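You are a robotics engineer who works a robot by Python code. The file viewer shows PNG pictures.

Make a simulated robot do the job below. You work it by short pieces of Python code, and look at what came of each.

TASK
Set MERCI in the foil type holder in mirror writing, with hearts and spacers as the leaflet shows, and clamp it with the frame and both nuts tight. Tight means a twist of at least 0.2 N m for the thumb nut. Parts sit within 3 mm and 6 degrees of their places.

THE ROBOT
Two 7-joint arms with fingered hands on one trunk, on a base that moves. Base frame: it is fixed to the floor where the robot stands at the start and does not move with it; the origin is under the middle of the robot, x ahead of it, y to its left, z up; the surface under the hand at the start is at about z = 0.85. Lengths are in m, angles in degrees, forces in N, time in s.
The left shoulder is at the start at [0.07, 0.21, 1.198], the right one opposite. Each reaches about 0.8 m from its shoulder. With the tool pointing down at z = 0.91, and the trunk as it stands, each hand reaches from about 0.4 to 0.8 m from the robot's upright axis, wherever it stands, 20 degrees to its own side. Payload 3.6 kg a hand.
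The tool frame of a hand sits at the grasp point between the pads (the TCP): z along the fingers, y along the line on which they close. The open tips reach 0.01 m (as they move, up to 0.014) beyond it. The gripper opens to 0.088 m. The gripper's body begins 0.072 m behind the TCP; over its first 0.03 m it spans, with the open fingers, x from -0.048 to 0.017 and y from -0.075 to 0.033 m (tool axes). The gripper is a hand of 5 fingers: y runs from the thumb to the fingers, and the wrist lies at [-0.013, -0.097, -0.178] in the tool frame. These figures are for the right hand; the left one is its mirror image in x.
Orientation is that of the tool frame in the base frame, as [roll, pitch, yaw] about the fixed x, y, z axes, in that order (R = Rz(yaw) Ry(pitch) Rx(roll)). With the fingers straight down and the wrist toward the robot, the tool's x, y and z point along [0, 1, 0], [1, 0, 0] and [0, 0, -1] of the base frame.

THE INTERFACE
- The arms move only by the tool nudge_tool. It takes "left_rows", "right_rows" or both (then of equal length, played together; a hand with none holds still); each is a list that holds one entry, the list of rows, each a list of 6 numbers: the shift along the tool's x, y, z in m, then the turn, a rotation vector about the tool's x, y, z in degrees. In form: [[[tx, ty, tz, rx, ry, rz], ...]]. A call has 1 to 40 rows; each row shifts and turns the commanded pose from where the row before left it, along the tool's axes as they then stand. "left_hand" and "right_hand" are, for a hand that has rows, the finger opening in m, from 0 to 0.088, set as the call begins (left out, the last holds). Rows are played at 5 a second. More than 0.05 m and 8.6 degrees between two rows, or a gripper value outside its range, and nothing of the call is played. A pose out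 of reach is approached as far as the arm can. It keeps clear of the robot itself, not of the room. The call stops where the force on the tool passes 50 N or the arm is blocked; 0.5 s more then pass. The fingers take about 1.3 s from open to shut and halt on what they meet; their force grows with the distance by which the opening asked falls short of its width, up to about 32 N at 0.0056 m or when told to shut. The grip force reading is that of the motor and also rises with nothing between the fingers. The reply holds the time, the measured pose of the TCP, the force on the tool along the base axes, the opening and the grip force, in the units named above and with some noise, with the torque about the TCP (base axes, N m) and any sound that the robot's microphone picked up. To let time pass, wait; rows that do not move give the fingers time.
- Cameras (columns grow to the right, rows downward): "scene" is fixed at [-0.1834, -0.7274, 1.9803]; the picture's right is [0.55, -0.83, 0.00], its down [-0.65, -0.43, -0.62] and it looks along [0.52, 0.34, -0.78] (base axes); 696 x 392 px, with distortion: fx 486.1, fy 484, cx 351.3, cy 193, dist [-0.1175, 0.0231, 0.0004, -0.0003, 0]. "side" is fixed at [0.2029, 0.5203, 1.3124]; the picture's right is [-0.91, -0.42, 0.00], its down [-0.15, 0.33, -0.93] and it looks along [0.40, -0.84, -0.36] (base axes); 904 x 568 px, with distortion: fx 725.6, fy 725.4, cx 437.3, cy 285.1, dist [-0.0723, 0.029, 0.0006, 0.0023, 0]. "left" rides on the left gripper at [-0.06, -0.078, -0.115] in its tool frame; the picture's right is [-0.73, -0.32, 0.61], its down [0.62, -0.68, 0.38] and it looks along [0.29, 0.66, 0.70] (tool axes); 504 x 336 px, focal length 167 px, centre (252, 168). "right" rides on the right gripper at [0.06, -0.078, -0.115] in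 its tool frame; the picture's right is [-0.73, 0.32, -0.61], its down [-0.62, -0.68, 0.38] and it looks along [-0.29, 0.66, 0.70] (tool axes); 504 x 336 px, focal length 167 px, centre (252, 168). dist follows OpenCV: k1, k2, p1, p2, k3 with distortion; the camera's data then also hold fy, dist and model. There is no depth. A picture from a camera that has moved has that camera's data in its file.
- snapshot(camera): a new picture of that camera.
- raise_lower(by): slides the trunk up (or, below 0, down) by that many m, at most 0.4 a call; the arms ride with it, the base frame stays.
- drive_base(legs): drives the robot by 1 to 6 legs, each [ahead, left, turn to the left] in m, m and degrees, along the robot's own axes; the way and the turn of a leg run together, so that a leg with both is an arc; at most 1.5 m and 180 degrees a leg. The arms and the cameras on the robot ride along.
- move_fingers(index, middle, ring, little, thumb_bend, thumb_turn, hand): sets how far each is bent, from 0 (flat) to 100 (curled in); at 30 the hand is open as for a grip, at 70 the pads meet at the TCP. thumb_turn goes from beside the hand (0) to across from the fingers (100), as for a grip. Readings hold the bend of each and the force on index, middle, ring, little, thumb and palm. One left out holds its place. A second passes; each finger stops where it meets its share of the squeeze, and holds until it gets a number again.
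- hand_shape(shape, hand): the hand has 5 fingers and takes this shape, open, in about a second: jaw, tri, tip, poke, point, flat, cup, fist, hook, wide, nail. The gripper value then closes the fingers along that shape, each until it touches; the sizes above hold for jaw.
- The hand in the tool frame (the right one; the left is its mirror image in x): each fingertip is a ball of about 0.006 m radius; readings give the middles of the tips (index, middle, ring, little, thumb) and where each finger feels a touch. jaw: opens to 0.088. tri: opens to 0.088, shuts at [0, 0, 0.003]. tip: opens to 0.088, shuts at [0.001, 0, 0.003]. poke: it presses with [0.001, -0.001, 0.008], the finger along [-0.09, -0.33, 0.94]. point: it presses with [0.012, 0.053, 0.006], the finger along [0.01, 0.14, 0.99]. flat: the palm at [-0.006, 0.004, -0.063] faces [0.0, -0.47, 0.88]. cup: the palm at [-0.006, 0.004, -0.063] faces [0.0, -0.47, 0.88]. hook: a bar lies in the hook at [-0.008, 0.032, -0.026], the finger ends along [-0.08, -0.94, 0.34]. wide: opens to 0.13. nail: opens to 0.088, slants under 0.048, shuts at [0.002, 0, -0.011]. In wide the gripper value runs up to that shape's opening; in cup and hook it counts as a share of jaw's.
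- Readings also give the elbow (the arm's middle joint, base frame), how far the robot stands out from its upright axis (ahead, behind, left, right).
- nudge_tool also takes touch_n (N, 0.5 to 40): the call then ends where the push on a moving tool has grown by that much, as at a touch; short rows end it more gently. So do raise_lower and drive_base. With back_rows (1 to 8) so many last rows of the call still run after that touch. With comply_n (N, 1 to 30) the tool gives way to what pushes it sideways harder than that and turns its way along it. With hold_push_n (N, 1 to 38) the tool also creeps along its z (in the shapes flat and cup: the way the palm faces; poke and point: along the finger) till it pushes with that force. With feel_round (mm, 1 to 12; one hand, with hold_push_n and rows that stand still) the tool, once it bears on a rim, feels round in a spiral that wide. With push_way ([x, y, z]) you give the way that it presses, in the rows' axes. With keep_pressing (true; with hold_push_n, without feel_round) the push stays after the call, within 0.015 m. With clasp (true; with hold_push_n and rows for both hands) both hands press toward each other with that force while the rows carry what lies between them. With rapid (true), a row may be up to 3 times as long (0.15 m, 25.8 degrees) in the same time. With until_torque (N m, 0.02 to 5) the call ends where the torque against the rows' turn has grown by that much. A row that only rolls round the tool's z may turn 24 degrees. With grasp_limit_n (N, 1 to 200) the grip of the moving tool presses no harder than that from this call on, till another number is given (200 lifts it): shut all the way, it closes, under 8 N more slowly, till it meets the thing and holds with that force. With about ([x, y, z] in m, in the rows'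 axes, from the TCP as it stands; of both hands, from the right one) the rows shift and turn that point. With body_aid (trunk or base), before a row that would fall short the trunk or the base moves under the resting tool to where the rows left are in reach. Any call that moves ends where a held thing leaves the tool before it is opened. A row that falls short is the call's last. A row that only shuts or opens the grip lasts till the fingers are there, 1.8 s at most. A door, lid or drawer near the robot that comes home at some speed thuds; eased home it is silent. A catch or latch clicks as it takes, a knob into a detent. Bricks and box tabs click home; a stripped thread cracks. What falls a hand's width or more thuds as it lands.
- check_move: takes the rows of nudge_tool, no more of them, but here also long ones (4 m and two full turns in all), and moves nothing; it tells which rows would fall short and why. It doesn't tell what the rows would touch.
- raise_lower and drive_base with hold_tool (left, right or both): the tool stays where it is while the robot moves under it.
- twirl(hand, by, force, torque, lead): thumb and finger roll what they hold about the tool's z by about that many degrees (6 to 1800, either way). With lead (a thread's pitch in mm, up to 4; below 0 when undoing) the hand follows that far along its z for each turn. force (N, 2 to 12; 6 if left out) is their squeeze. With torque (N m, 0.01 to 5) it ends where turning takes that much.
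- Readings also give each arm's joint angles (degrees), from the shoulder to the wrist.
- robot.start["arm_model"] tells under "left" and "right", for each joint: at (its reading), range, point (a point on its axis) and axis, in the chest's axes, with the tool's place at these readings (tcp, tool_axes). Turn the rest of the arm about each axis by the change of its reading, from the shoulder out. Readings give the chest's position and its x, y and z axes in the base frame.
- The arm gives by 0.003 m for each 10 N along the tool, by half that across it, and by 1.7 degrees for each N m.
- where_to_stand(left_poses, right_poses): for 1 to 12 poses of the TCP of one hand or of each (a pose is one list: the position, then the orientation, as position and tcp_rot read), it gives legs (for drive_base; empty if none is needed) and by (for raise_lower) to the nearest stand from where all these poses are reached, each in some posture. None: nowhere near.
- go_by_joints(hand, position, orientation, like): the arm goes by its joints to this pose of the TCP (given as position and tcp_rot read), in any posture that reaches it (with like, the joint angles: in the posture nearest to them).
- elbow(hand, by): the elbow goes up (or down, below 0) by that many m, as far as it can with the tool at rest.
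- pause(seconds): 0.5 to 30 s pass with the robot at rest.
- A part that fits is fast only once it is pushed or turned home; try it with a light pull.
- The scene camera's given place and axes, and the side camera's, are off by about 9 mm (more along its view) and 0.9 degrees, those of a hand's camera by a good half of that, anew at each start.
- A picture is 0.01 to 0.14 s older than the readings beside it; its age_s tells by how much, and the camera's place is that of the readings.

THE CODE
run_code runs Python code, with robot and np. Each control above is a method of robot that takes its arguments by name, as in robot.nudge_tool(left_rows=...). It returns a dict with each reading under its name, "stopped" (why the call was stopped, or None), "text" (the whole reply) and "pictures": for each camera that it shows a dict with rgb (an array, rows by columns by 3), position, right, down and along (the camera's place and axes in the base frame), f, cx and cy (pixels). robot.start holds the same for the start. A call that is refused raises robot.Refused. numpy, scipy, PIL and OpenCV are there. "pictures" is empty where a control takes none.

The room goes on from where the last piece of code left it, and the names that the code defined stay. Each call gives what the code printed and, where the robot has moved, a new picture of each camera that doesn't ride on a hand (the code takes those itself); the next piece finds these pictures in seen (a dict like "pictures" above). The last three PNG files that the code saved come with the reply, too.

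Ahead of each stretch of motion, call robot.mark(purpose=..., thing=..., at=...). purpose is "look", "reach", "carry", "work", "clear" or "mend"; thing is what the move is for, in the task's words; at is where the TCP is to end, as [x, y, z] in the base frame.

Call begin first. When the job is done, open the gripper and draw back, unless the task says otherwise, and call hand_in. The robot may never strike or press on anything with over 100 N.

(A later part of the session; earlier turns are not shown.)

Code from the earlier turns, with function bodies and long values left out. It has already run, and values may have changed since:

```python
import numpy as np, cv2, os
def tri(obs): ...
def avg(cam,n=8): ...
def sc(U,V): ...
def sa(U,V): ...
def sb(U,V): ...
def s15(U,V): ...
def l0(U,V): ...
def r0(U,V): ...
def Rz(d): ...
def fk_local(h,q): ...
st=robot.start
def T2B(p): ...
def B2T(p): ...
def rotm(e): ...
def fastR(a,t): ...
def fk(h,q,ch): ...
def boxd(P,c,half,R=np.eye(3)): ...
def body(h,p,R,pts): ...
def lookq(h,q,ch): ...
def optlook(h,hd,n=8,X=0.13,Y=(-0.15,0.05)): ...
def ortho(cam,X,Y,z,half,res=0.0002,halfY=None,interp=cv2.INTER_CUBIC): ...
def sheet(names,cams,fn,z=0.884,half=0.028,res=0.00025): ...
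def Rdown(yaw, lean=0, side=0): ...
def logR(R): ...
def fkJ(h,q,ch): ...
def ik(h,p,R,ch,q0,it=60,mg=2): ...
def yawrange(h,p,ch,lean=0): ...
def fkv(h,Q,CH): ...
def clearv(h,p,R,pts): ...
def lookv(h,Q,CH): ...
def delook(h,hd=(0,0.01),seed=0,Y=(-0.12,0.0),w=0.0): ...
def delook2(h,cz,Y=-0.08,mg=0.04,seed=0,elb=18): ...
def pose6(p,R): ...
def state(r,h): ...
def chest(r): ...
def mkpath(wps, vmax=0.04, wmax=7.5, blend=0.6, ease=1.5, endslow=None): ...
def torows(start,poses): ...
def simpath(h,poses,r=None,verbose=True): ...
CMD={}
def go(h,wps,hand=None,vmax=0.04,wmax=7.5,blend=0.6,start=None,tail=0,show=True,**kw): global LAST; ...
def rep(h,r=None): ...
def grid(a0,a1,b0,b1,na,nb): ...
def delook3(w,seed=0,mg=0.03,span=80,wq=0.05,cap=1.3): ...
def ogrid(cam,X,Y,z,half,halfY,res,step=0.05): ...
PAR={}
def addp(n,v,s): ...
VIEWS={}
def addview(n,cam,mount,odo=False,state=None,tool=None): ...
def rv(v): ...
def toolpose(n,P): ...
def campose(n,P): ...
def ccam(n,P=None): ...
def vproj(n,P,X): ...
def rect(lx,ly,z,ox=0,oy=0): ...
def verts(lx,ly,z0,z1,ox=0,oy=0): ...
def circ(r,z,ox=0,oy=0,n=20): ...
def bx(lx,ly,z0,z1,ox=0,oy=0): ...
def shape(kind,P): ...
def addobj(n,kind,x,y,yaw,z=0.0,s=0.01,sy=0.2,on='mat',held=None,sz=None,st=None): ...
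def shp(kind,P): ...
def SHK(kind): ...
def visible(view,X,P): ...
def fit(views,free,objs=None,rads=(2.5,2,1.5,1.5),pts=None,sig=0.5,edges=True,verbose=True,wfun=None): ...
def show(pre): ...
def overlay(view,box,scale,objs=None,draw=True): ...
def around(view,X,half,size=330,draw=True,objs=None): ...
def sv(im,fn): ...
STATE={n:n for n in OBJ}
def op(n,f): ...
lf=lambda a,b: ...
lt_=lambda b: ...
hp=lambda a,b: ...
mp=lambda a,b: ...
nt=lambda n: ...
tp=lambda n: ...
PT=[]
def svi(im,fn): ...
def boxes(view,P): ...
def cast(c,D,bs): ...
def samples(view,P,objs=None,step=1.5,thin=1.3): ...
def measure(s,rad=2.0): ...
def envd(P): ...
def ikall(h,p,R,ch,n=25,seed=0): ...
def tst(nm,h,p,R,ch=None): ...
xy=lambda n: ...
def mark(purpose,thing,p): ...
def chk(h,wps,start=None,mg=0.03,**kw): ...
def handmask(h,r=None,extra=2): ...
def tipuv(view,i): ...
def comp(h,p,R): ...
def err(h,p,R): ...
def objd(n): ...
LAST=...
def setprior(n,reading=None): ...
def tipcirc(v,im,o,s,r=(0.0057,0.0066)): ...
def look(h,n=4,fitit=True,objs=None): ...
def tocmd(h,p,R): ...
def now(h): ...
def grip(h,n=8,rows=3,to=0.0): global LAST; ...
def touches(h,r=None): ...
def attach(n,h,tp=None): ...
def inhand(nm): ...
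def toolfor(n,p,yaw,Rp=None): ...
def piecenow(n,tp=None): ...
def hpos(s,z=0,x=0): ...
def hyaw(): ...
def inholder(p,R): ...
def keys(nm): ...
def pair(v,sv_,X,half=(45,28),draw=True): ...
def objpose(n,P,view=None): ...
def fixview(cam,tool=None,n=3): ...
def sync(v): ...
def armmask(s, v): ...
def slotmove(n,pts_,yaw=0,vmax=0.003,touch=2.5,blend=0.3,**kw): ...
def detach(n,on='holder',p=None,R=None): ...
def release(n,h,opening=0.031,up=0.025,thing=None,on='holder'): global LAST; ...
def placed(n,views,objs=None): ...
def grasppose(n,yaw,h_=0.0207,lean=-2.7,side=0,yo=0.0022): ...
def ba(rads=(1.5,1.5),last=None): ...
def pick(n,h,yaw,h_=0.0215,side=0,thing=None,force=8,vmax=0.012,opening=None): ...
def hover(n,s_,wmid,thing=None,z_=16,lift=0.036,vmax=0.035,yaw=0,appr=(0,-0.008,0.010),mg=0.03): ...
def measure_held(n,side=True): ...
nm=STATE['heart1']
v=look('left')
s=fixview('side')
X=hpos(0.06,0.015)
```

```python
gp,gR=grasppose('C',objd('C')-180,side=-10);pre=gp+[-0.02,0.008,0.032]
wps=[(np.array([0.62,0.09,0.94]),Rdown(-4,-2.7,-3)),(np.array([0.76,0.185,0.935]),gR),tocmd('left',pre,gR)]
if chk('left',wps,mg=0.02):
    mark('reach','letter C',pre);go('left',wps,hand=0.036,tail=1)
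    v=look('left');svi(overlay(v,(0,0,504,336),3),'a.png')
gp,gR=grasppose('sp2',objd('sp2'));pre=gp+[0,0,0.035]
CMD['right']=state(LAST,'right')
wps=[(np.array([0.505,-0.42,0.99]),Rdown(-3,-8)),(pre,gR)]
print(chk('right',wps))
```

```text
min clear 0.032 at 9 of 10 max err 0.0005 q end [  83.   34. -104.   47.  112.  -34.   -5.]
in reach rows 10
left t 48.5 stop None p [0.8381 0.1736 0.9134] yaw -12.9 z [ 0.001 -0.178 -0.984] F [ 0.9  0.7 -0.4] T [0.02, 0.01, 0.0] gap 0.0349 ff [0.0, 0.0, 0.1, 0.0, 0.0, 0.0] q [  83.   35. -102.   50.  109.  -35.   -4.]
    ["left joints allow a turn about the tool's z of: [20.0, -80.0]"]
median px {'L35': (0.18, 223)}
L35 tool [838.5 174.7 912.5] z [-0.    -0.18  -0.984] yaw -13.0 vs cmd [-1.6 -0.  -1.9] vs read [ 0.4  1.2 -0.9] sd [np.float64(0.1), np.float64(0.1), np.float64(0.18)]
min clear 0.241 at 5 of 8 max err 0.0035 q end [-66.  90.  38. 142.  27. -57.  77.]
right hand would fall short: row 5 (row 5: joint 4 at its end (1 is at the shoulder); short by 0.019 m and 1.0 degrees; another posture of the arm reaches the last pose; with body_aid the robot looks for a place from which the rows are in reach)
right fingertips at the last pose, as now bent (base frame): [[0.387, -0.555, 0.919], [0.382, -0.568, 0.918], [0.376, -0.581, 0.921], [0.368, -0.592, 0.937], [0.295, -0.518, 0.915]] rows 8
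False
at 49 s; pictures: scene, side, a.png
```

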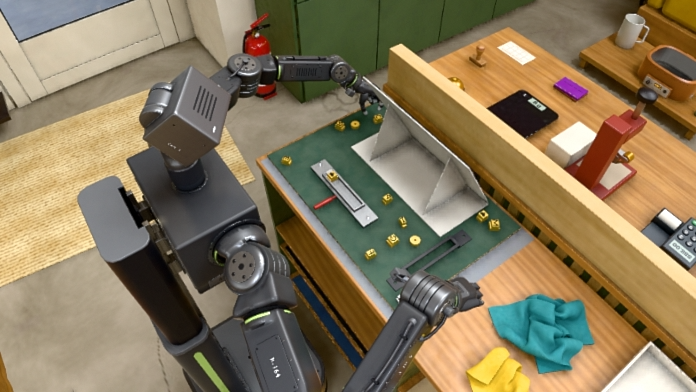

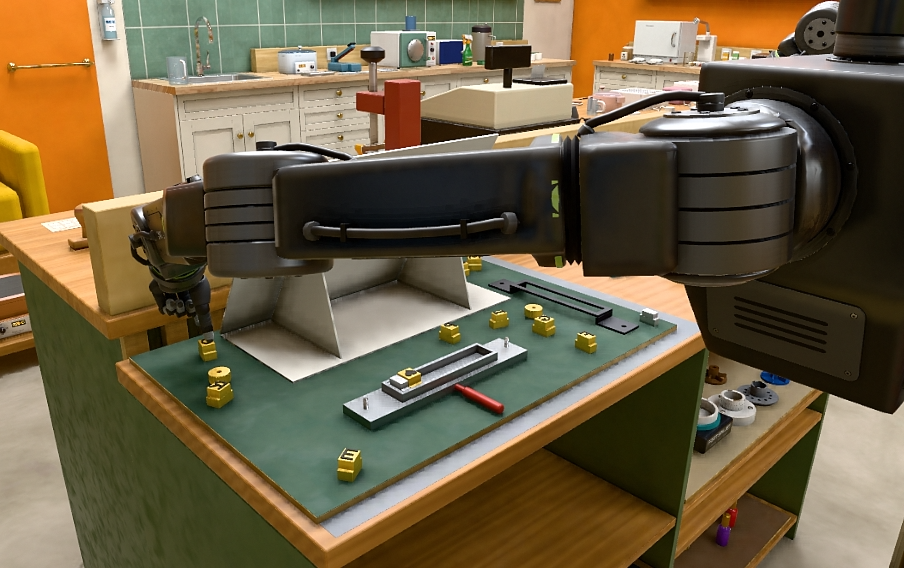

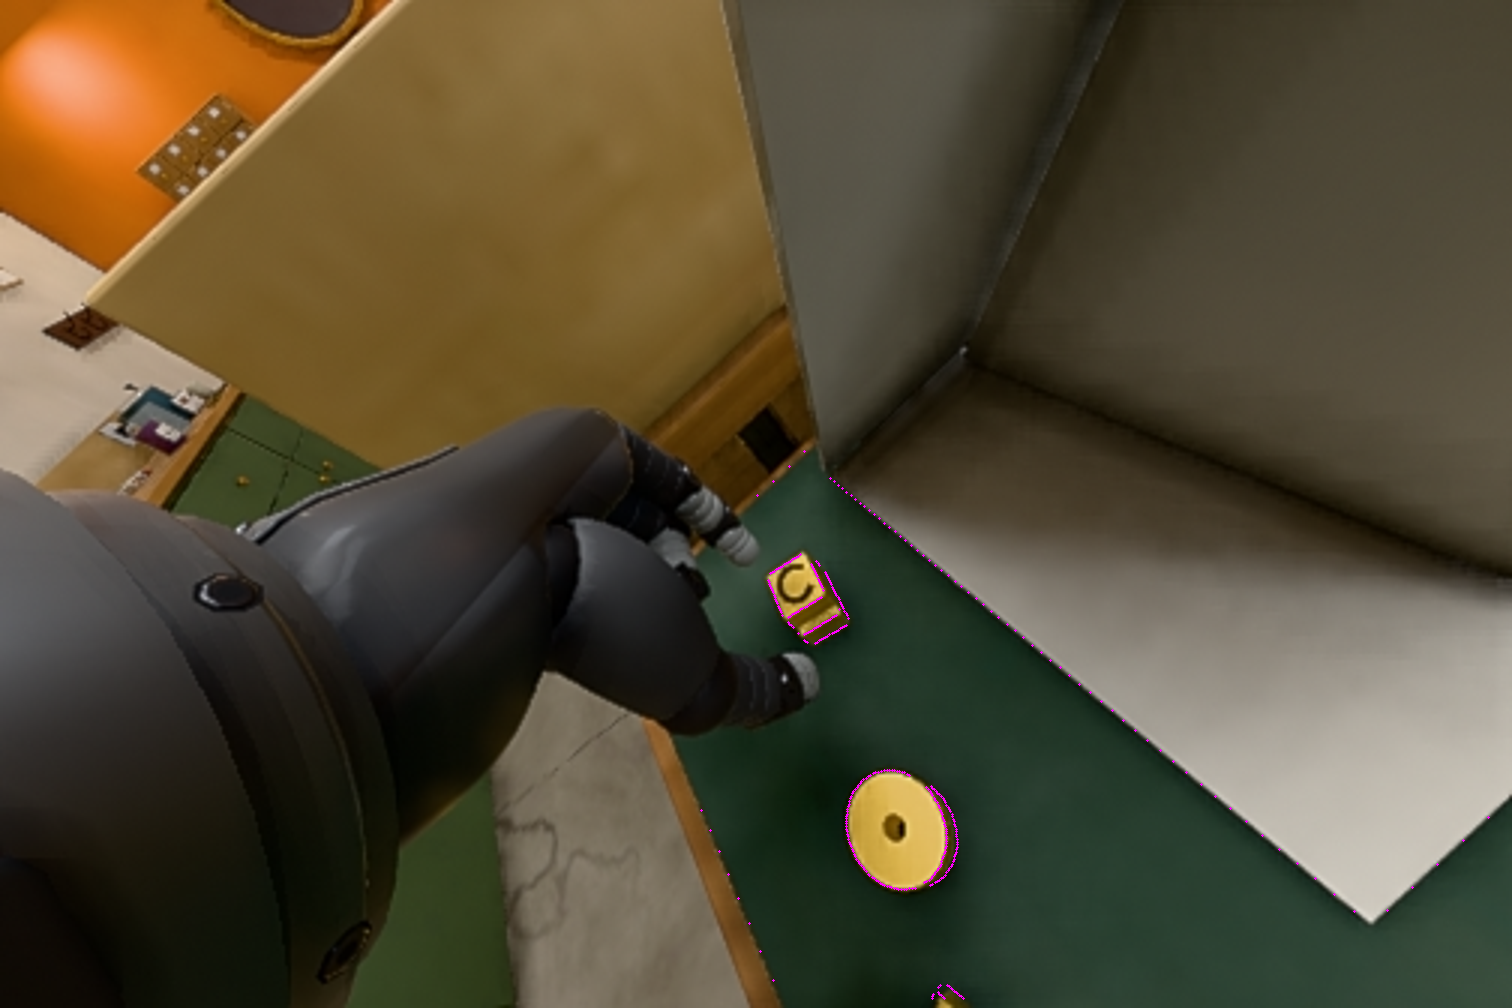

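```python
for sd_ in(12,20):
    gp,gR=grasppose('sp2',objd('sp2'),side=sd_);pre=gp+[0,0,0.035]
    Rs=Rdown(0,-2.7,sd_)
    wps=[(np.array([0.505,-0.45,0.99]),Rdown(-3,-2,sd_)),(pre,gR),(gp,gR),(pre,gR),(np.array([0.586,-0.085,0.92]),Rs),(np.array([0.586,-0.085,0.895]),Rs)]
    print(sd_,chk('right',wps))
    g2,R2=grasppose('heart2',objd('heart2')-180,side=18)
    print(chk('right',wps[:5]+[(np.array([0.66,-0.3,0.94]),R2),(g2+[-0.02,-0.01,0.03],R2),(g2,R2)],mg=0,vmax=0.048))
for sd_ in(0,10,15,20,25,30):
    gp,gR=grasppose('heart2',objd('heart2')-180,side=sd_)
    for up in((0,0,0),(-0.015,-0.01,0.03)):
        q,e=ik('right',gp+up,gR,chest(LAST),[80,25,-100,45,90,-35,0]);pp,RR,pts=fk('right',q,chest(LAST));print(sd_,up[2],round(e,4),q.round(0),(clearv('right',pp[None],RR[None],pts[None])[0][:18]*1000).round(0))
```

```text
min clear 0.125 at 17 of 18 max err 0.078 q end [-66. 147.  42. 128.  29. -42. 130.]
in reach rows 18
12 True
min clear 0.035 at 20 of 24 max err 0.0923 q end [-66. 147.  23.  82.  27.  -4. 130.]
in reach rows 24
True
min clear 0.124 at 17 of 18 max err 0.0697 q end [-66. 147.  39. 128.  21. -38. 140.]
in reach rows 18
20 True
min clear 0.035 at 20 of 24 max err 0.0923 q end [-66. 147.  23.  82.  27.  -4. 130.]
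in reach rows 24
True
0 0 0.0 [  83.   26. -110.   48.   75.  -34.   40.] [ 51.  21.  16.  19.  29.  34.   4.   6.  20.  22.   3.  -1. 232. 176.
 122.  72.  31.  -6.]
0 0.03 0.0 [  88.   32. -111.   59.   72.  -37.   45.] [ 54.  29.  26.  27.  39.  38.  14.  14.  18.  20.  10.   5. 257. 200.
 144.  89.  39.  -0.]
10 0 0.0001 [  79.   29. -102.   45.   87.  -31.   28.] [ 51.  21.  22.  28.  37.  38.  18.  23.  17.  19.  25.  25. 243. 189.
 137.  90.  52.  20.]
10 0.03 0.0001 [  84.   35. -104.   57.   82.  -33.   35.] [ 54.  29.  32.  37.  47.  43.  28.  32.  15.  17.  33.  33. 269. 213.
 159. 107.  62.  28.]
15 0 0.0001 [ 77.  30. -97.  44.  93. -30.  21.] [ 51.  21.  24.  32.  40.  41.  25.  31.  15.  18.  36.  39. 248. 194.
 144.  99.  63.  34.]
15 0.03 0.0001 [  81.   36. -100.   55.   88.  -32.   29.] [ 54.  30.  34.  42.  50.  46.  35.  40.  14.  18.  45.  47. 274. 219.
 166. 116.  74.  42.]
20 0 0.0 [ 74.  30. -92.  41. 100. -31.  13.] [ 51.  21.  27.  37.  44.  44.  32.  40.  15.  21.  48.  54. 251. 199.
 150. 108.  75.  48.]
20 0.03 0.0001 [ 79.  37. -96.  54.  95. -31.  23.] [ 54.  30.  37.  47.  54.  49.  42.  48.  15.  23.  56.  62. 279. 225.
 173. 125.  86.  57.]
25 0 0.0001 [ 72.  30. -87.  38. 107. -32.   5.] [ 51.  21.  29.  42.  47.  46.  38.  48.  18.  27.  59.  68. 253. 202.
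 156. 116.  86.  62.]
25 0.03 0.0001 [ 76.  38. -91.  51. 102. -31.  16.] [ 54.  30.  40.  53.  57.  52.  48.  57.  21.  31.  67.  76. 282. 229.
 179. 134.  98.  71.]
30 0 0.0002 [ 70.  29. -81.  35. 114. -33.  -3.] [ 51.  21.  32.  47.  50.  49.  44.  55.  23.  35.  70.  81. 253. 204.
 160. 124.  97.  76.]
30 0.03 0.0 [ 73.  38. -86.  49. 109. -32.   8.] [ 54.  30.  42.  58.  60.  55.  54.  64.  28.  41.  78.  90. 284. 233.
 185. 142. 109.  85.]
at 49 s; pictures: scene, side
```

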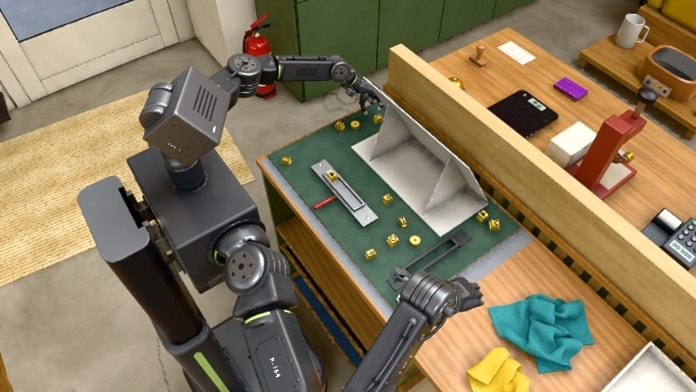

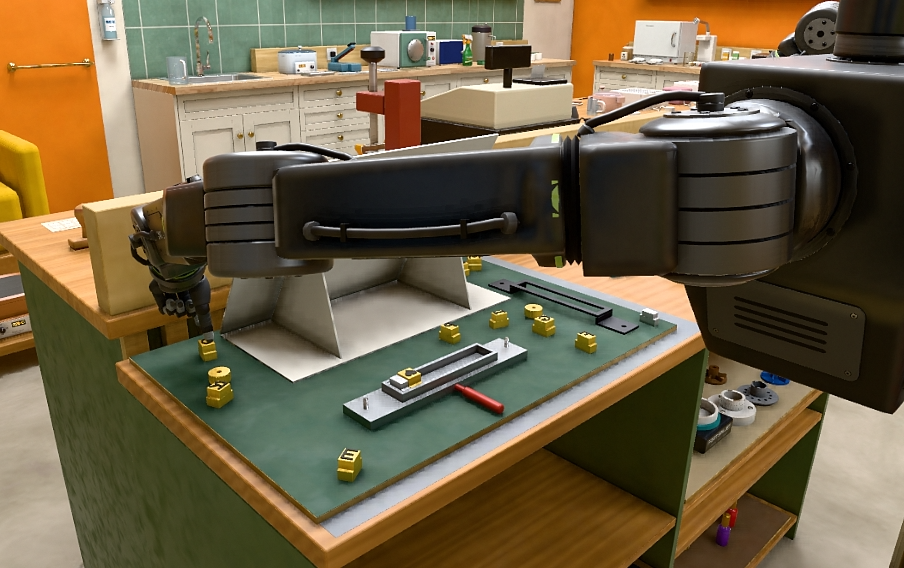

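```python
gp,gR=grasppose('sp2',objd('sp2'),side=15);pre=gp+[0,0,0.035]
wps=[(np.array([0.505,-0.45,0.99]),Rdown(-3,-2,15)),(pre,gR)]
if chk('right',wps):
    mark('reach','spacer',gp)
    LAST=robot.hand_shape(shape='tip',hand='right')
    go('right',wps,hand=0.036,tail=1);print(LAST['right_fingertips'],B2T(LAST['right_elbow']))
    v=look('right');ba(rads=(2,1.5,1.5));show(('m.right','m.left','z0','holder','sp2','v.'+v,'f.','frame'))
    svi(overlay(v,(0,0,504,336),3),'a.png');svi(tipcirc(v,overlay(v,(189,165,289,245),10),[189,165],10),'b.png')
```

```text
min clear 0.248 at 7 of 8 max err 0.0002 q end [-64.  79.  38. 137.  39. -41.  66.]
in reach rows 8
right t 52.3 stop None p [ 0.5126 -0.3805  0.9192] yaw -4.6 z [ 0.063  0.252 -0.966] F [ 0.3 -0.1 -0.5] T [0.02, 0.02, 0.03] gap 0.0363 ff [0.0, 0.0, 0.1, 0.0, 0.1, 0.0] q [-39.  65.  22. 138.  45. -53.  49.]
    ["right joints allow a turn about the tool's z of: [30.0, -210.0]"]
[[-0.0006, 0.0239, 0.0031], [-0.0064, -0.0031, -0.0403], [-0.0205, -0.006, -0.046], [-0.0307, -0.0065, -0.0523], [0.0003, -0.0245, 0.0027]] [ 0.14343842 -0.5740226   1.0868    ]
median px {'R36': (0.17, 841)}
R36 tool [ 512.2 -380.4  919.1] z [ 0.065  0.253 -0.965] yaw -4.7 vs cmd [-0.1  1.6  2.1] vs read [-0.4  0.1 -0.1] sd [np.float64(0.13), np.float64(0.11), np.float64(0.2)]
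{'m.left.0': (-1.1, 0.63), 'm.left.1': (-3.6, 0.45), 'm.left.2': (-6.8, 0.74), 'm.left.3': (-0.08, 0.05), 'm.left.4': (-0.11, 0.05), 'm.left.5': (-0.0, 0.06), 'm.right.0': (-2.4, 0.9), 'm.right.1': (2.7, 0.86), 'm.right.2': (-3.1, 0.91), 'm.right.3': (-0.27, 0.08), 'm.right.4': (0.5, 0.08), 'm.right.5': (-0.07, 0.08), 'z0': (861.5, 1.0), 'f.W': (38.9, 0.2), 'f.L': (269.2, 1.74), 'f.t': (3.1, 0.27), 'f.Lb': (174.2, 0.97), 'f.T': (15.7, 0.15), 'f.tb': (3.0, 1.0), 'f.Wi': (22.8, 0.2), 'f.Li': (157.0, 0.91), 'f.r': (3.5, 1.0), 'f.pitch': (238.0, 4.0), 'holder.x': (586.3, 0.33), 'holder.y': (-17.2, 0.31), 'holder.a': (-0.33, 0.08), 'frame.x': (646.2, 0.59), 'frame.y': (-335.7, 0.45), 'frame.a': (90.02, 0.1), 'sp2.x': (510.2, 0.48), 'sp2.y': (-381.1, 0.49), 'sp2.a': (-4.34, 1.15), 'v.R36.0': (0.3, 0.55), 'v.R36.1': (0.2, 0.56), 'v.R36.2': (0.4, 0.54), 'v.R36.3': (0.02, 0.06), 'v.R36.4': (-0.03, 0.06), 'v.R36.5': (0.06, 0.06)}
at 52 s; pictures: scene, side, a.png, b.png
```

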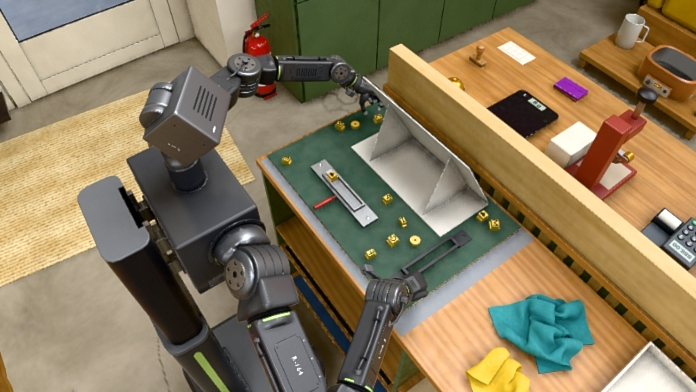

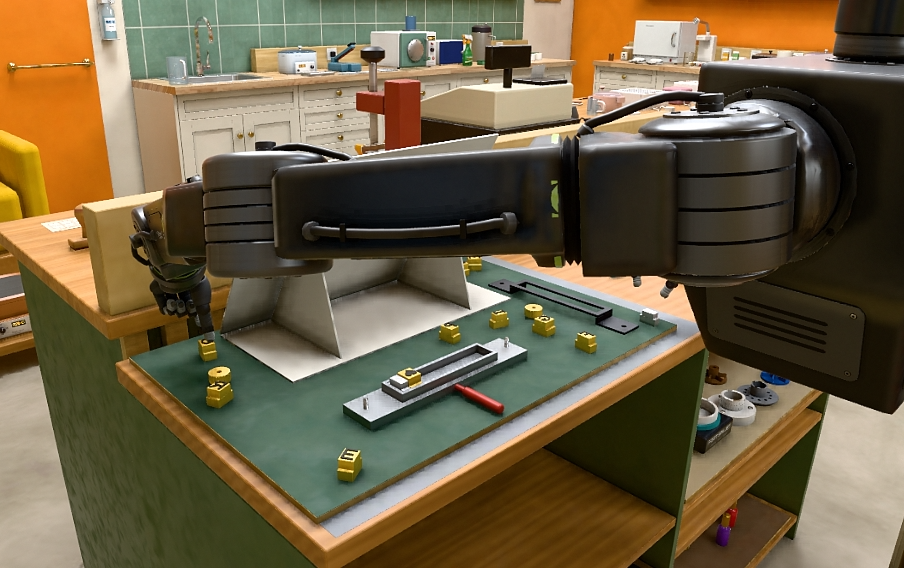

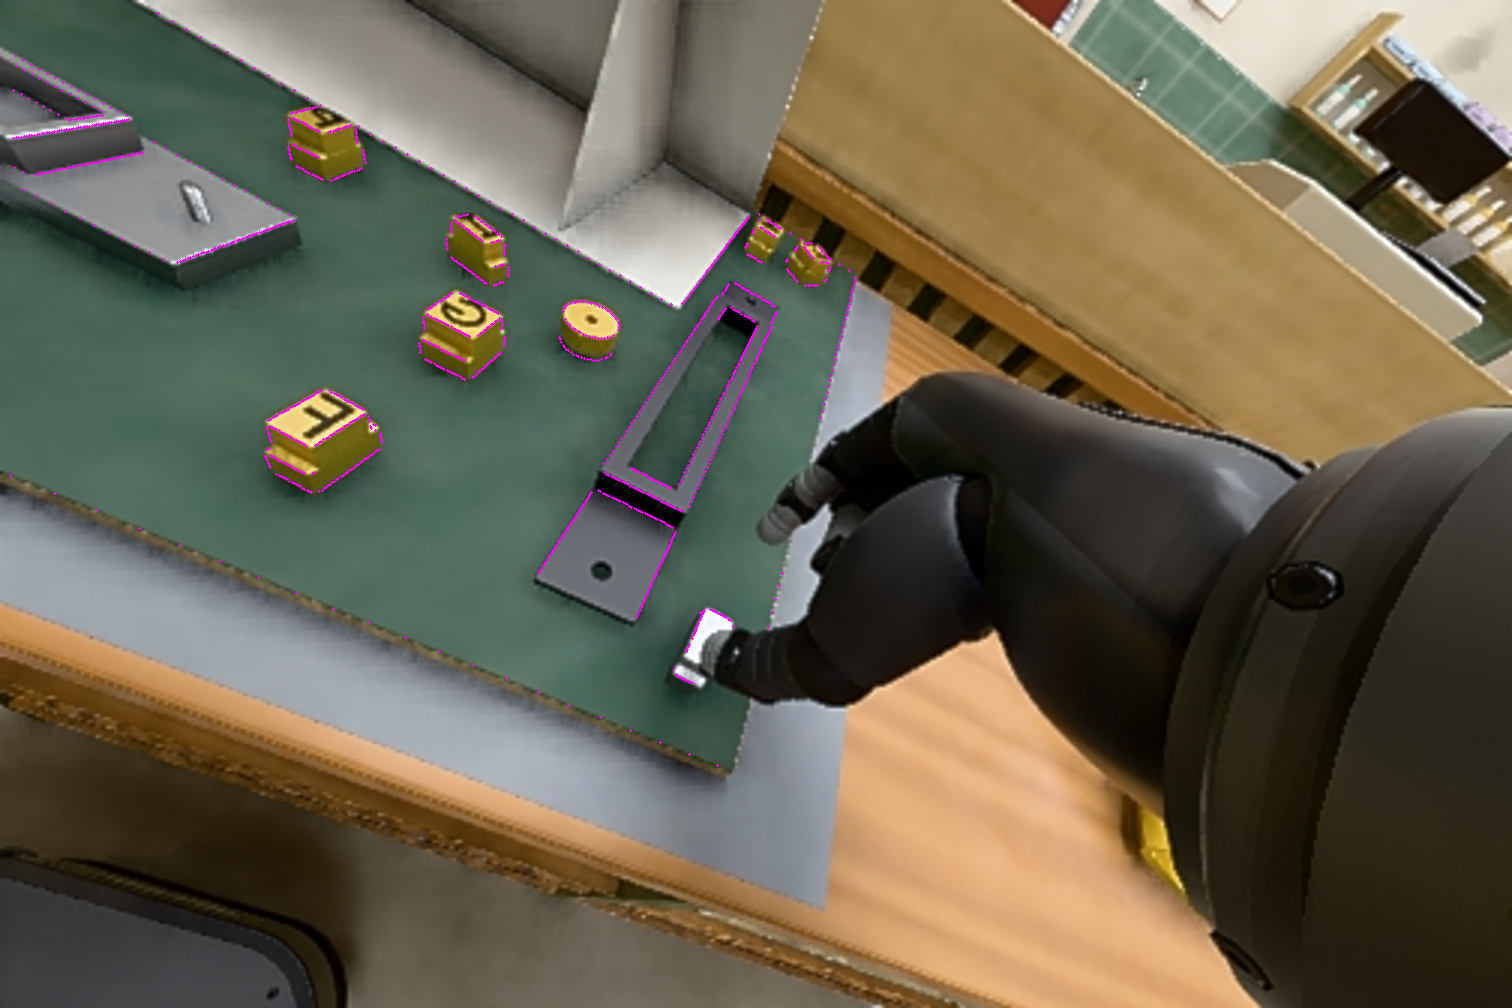

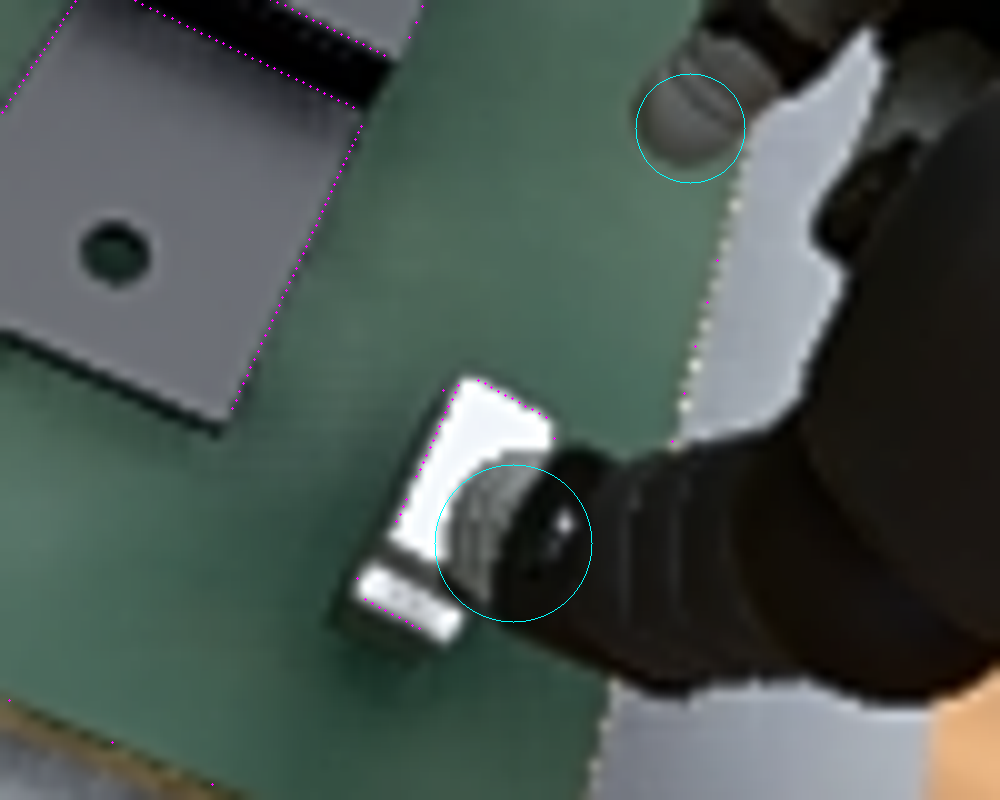

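```python
VIEWS['L1']['tips']=VIEWS['L0']['tips']=VIEWS['L2']['tips']=VIEWS['L3']['tips']=np.array(st['left_fingertips']);VIEWS['R1']['tips']=VIEWS['R0']['tips']=np.array(st['right_fingertips'])
def tipcrop(v,i,half=13,s=14):
    u=tipuv(v,i);M=np.array([[1/s,0,u[0]-half-0.5+0.5/s],[0,1/s,u[1]-half-0.5+0.5/s]])
    im=cv2.warpAffine(VIEWS[v]['cam']['rgb'],M,(2*half*s,2*half*s),flags=cv2.INTER_CUBIC|cv2.WARP_INVERSE_MAP)
    im=np.clip(255*(im/255.)**0.65,0,255).astype(np.uint8)
    if v[0]=='R': im=im[:,::-1].copy()
    for k in range(0,2*half*s,2*s*2):
        for j in range(0,2*half*s,2*s*2): cv2.circle(im,(k+s,j+s),1,(255,255,0),-1)
    cv2.circle(im,(half*s,half*s),int(s*(5.5 if i==0 else 8)),(0,255,255),1);cv2.putText(im,v,(3,14),0,0.5,(255,0,255),1)
    return im
svi(np.vstack([np.hstack([tipcrop(v_,i) for v_ in vs_]) for vs_,i in [(('L3','R1','L11','R36'),0),(('L3','R1','L35','R36'),4),(('L0','R0','L35','L21'),0)]]),'a.png')
```

```text
at 52 s; pictures: a.png
```

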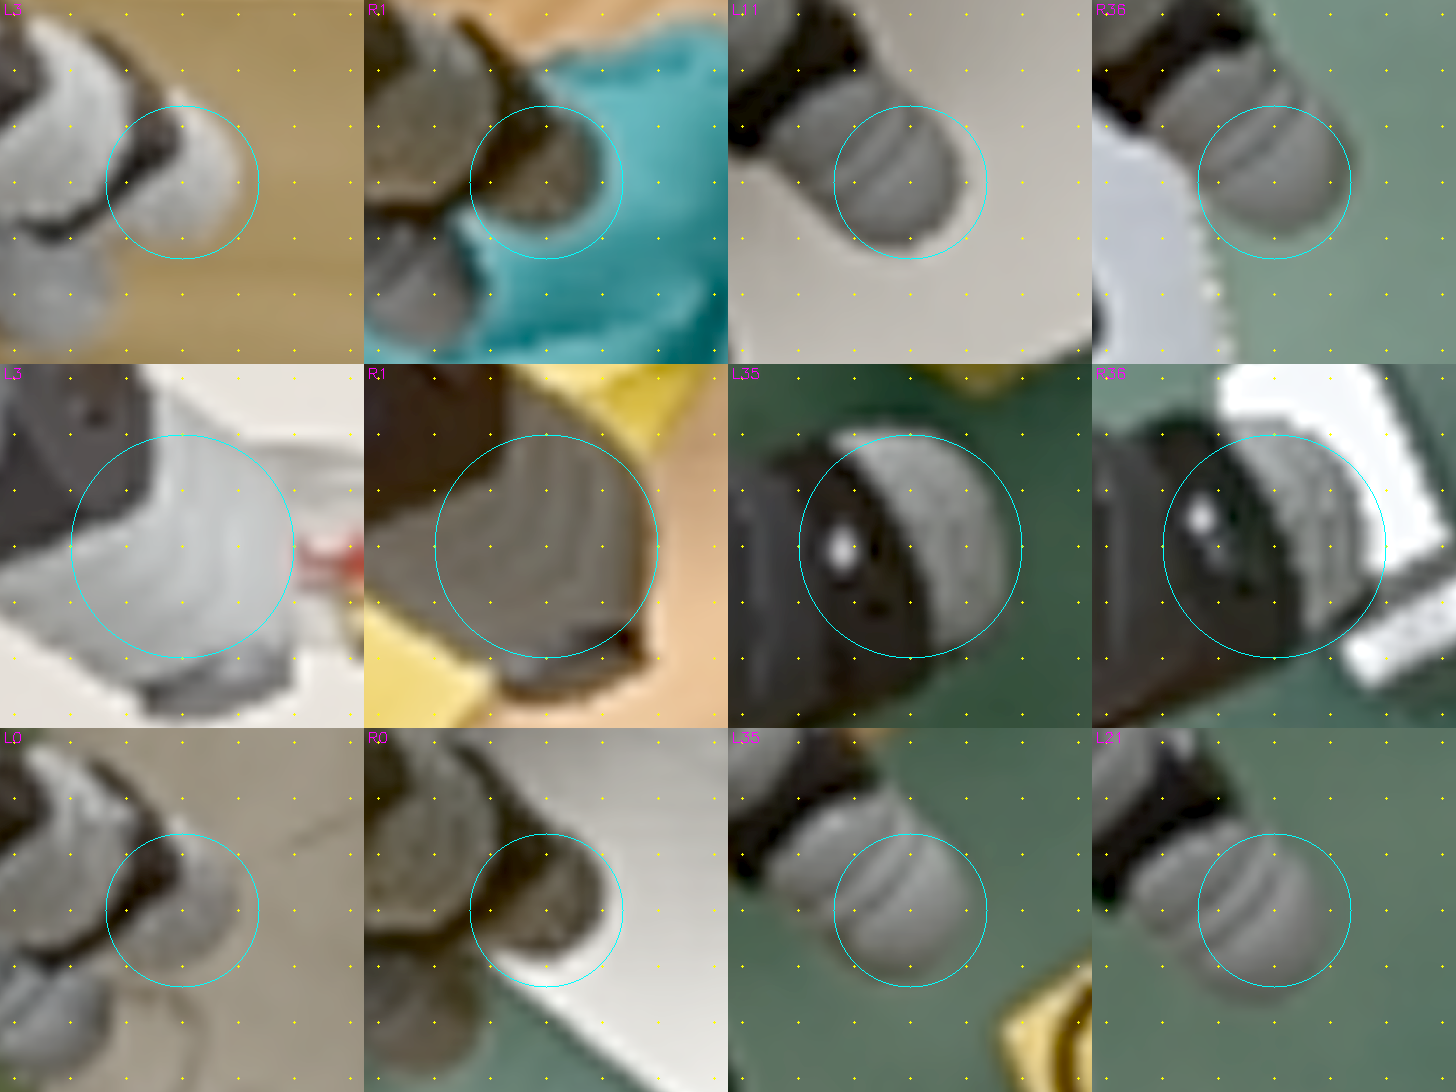

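```python
def tipf(v,i):
    def g(P):
        pt,Rt=toolpose(v,P);return pt+Rt@VIEWS[v]['tips'][i]
    return g
for i in(0,4):
    PT.append(('R1',tipf('R1',i),tipuv('R1',i)+[0.1,-1.15],0.45));PT.append(('L1',tipf('L1',i),tipuv('L1',i)+[-0.2,-0.1],0.6))
ba();show(('m.right','m.left','z0','sp2'))
v,e=pick('sp2','right',objd('sp2'),h_=0.0202,side=15,thing='spacer')
svi(tipcirc(v,overlay(v,(199,165,279,245),10),[199,165],10),'a.png')
if np.abs(e).max()<0.0012:
    grip('right',8);nm=attach('sp2','right');show(nm)
    v=look('right');svi(tipcirc(v,overlay(v,(199,165,279,245),10),[199,165],10),'b.png')
```

```text
{'m.left.0': (-0.8, 0.32), 'm.left.1': (-3.4, 0.3), 'm.left.2': (-6.6, 0.46), 'm.left.3': (-0.06, 0.05), 'm.left.4': (-0.1, 0.04), 'm.left.5': (0.02, 0.05), 'm.right.0': (-2.5, 0.32), 'm.right.1': (3.6, 0.38), 'm.right.2': (-3.0, 0.6), 'm.right.3': (-0.28, 0.07), 'm.right.4': (0.51, 0.07), 'm.right.5': (-0.05, 0.07), 'z0': (861.0, 0.57), 'sp2.x': (510.0, 0.37), 'sp2.y': (-381.3, 0.37), 'sp2.a': (-4.36, 1.15)}
right t 53.7 stop None p [ 0.512  -0.3846  0.8812] yaw -5.2 z [ 0.069  0.259 -0.963] F [-0.4  0.2 -0.3] T [0.0, 0.0, 0.03] gap 0.0363 ff [0.0, 0.0, 0.0, 0.0, 0.1, 0.0] q [-37.  62.  14. 134.  39. -48.  48.]
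    ["right joints allow a turn about the tool's z of: [30.0, -20.0]"]
median px {'R37': (0.19, 820)}
R37 tool [ 511.1 -383.3  880.4] z [ 0.069  0.259 -0.963] yaw -5.2 vs cmd [-0.6  0.8  1.6] vs read [-0.9  1.3 -0.8] sd [np.float64(0.12), np.float64(0.08), np.float64(0.15)]
   grasp error mm (tool axes) [-1.1 -0.8  0.5]
right t 55.7 stop None p [ 0.512  -0.3845  0.8813] yaw -5.2 z [ 0.069  0.259 -0.963] F [1.3 0.2 0.8] T [0.0, -0.03, 0.01] gap 0.0173 ff [6.6, 0.1, 0.1, 0.0, 6.7, 0.0] q [-37.  62.  14. 134.  39. -48.  48.]
    ["right joints allow a turn about the tool's z of: [30.0, -20.0]"]
   tips [0.0005, 0.0139, 0.0029] [0.0003, -0.0146, 0.0022] grip 7.8 mean [0.03, 0.0, 0.16]
   touch mid in piece frame mm [ 1.4 -0.9 16.9] span 21.7
{'sp2_h38.x': (-0.9, 0.0), 'sp2_h38.y': (-3.3, 0.0), 'sp2_h38.a': (0.11, 0.0), 'sp2_h38.z': (-19.2, 0.0), 'sp2_h38.rx': (-15.29, 0.0), 'sp2_h38.ry': (2.81, 0.0)}
median px {'R39': (0.2, 795)}
R39 tool [ 511.  -383.2  880.3] z [ 0.069  0.259 -0.963] yaw -5.2 vs cmd [-0.7  0.9  1.5] vs read [-1.   1.3 -1. ] sd [np.float64(0.14), np.float64(0.13), np.float64(0.19)]
at 56 s; pictures: scene, side, a.png, b.png
```

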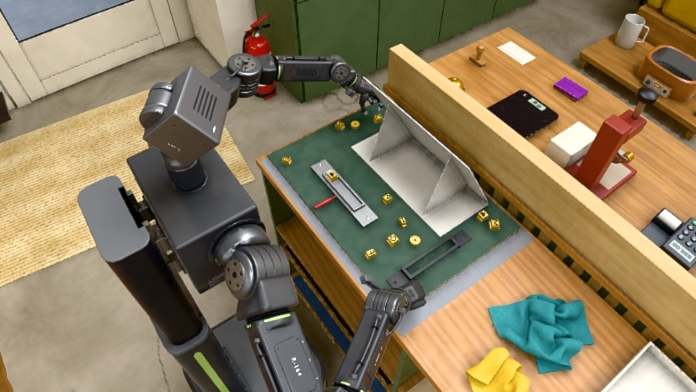

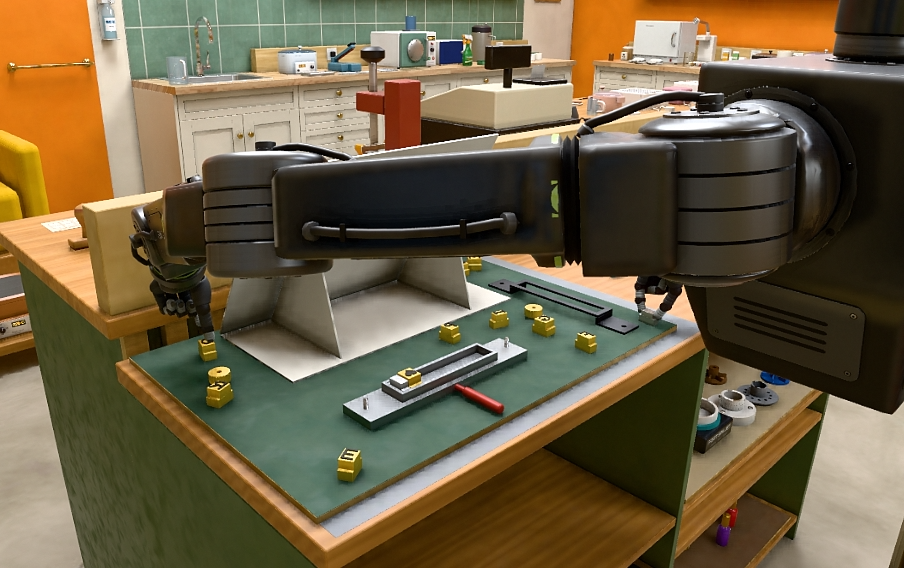

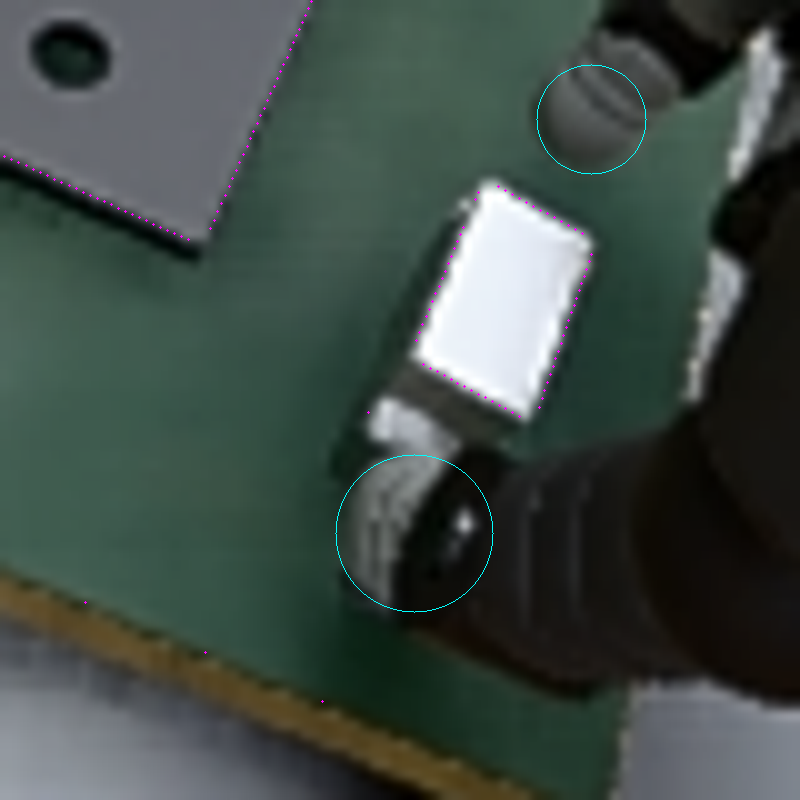

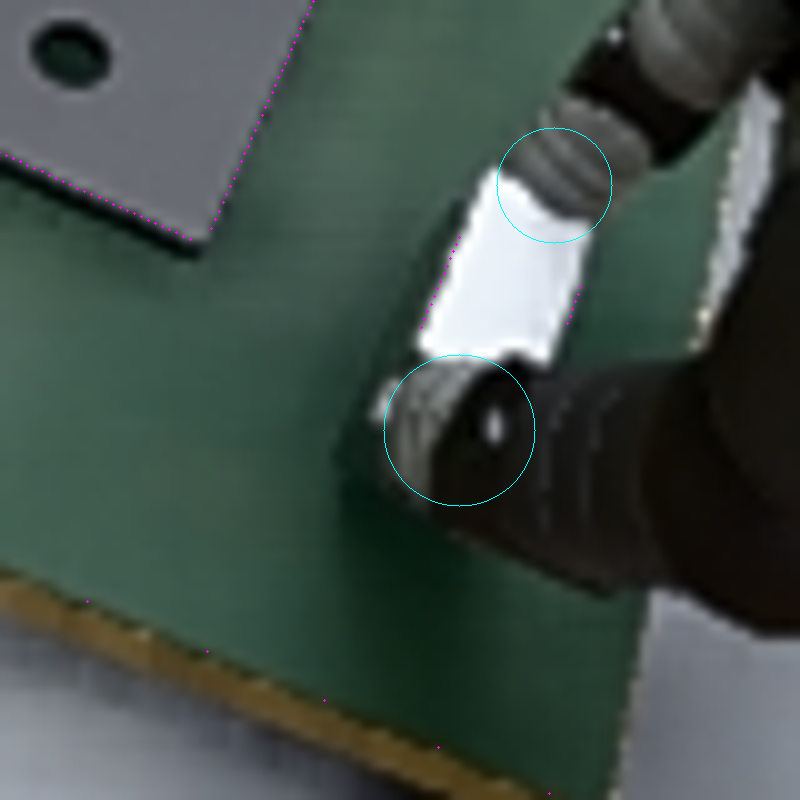

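```python
vs=hover('sp2',-68.5,[(np.array([0.535,-0.31,0.928]),Rdown(-4,-2.7,15))],thing='spacer',yaw=0,lift=0.034)
if vs: svi(overlay(vs[0],(0,0,504,336),3),'b.png');print(B2T(LAST['right_elbow']))
```

```text
min clear 0.128 at 9 of 12 max err 0.0004 q end [ 54.  33. -78. 122.  21. -81.  90.]
in reach rows 12
right t 58.6 stop None p [ 0.5823 -0.0881  0.907 ] yaw -0.7 z [ 0.052  0.257 -0.965] F [-0.7 -0.3  0.2] T [0.03, -0.01, 0.02] gap 0.0172 ff [6.5, 0.0, 0.0, 0.0, 6.6, 0.0] q [ 58.  33. -82. 124.  22. -81.  94.]
    ["right joints allow a turn about the tool's z of: [0.0, -70.0]"]
   touch [array([0.0003, 0.0097, 0.0031]), None, None, None, array([ 0.0004, -0.0101,  0.0018])]
median px {'R40': (0.12, 696)}
R40 tool [581.4 -87.8 907.8] z [ 0.052  0.256 -0.965] yaw -0.8 vs cmd [-5.1  0.6  0.7] vs read [-1.   0.2  0.8] sd [np.float64(0.08), np.float64(0.12), np.float64(0.1)]
before x -4.4 s -69.0 z 15.2 yaw 0.1 up [-0.1  0.4]
median px {'R40': (0.1, 18), 'S41': (0.07, 22)}
{'sp2_h38.x': (-0.6, 0.48), 'sp2_h38.y': (-3.6, 0.21), 'sp2_h38.a': (0.33, 1.17), 'sp2_h38.z': (-19.4, 0.19), 'sp2_h38.rx': (-15.35, 0.68), 'sp2_h38.ry': (2.56, 0.96)}
after  x -4.1 s -69.1 z 14.9 yaw 0.2 up [-0.4  0.5]
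[ 0.43321172 -0.4342966   1.0552    ]
at 59 s; pictures: scene, side, a.png, b.png
```

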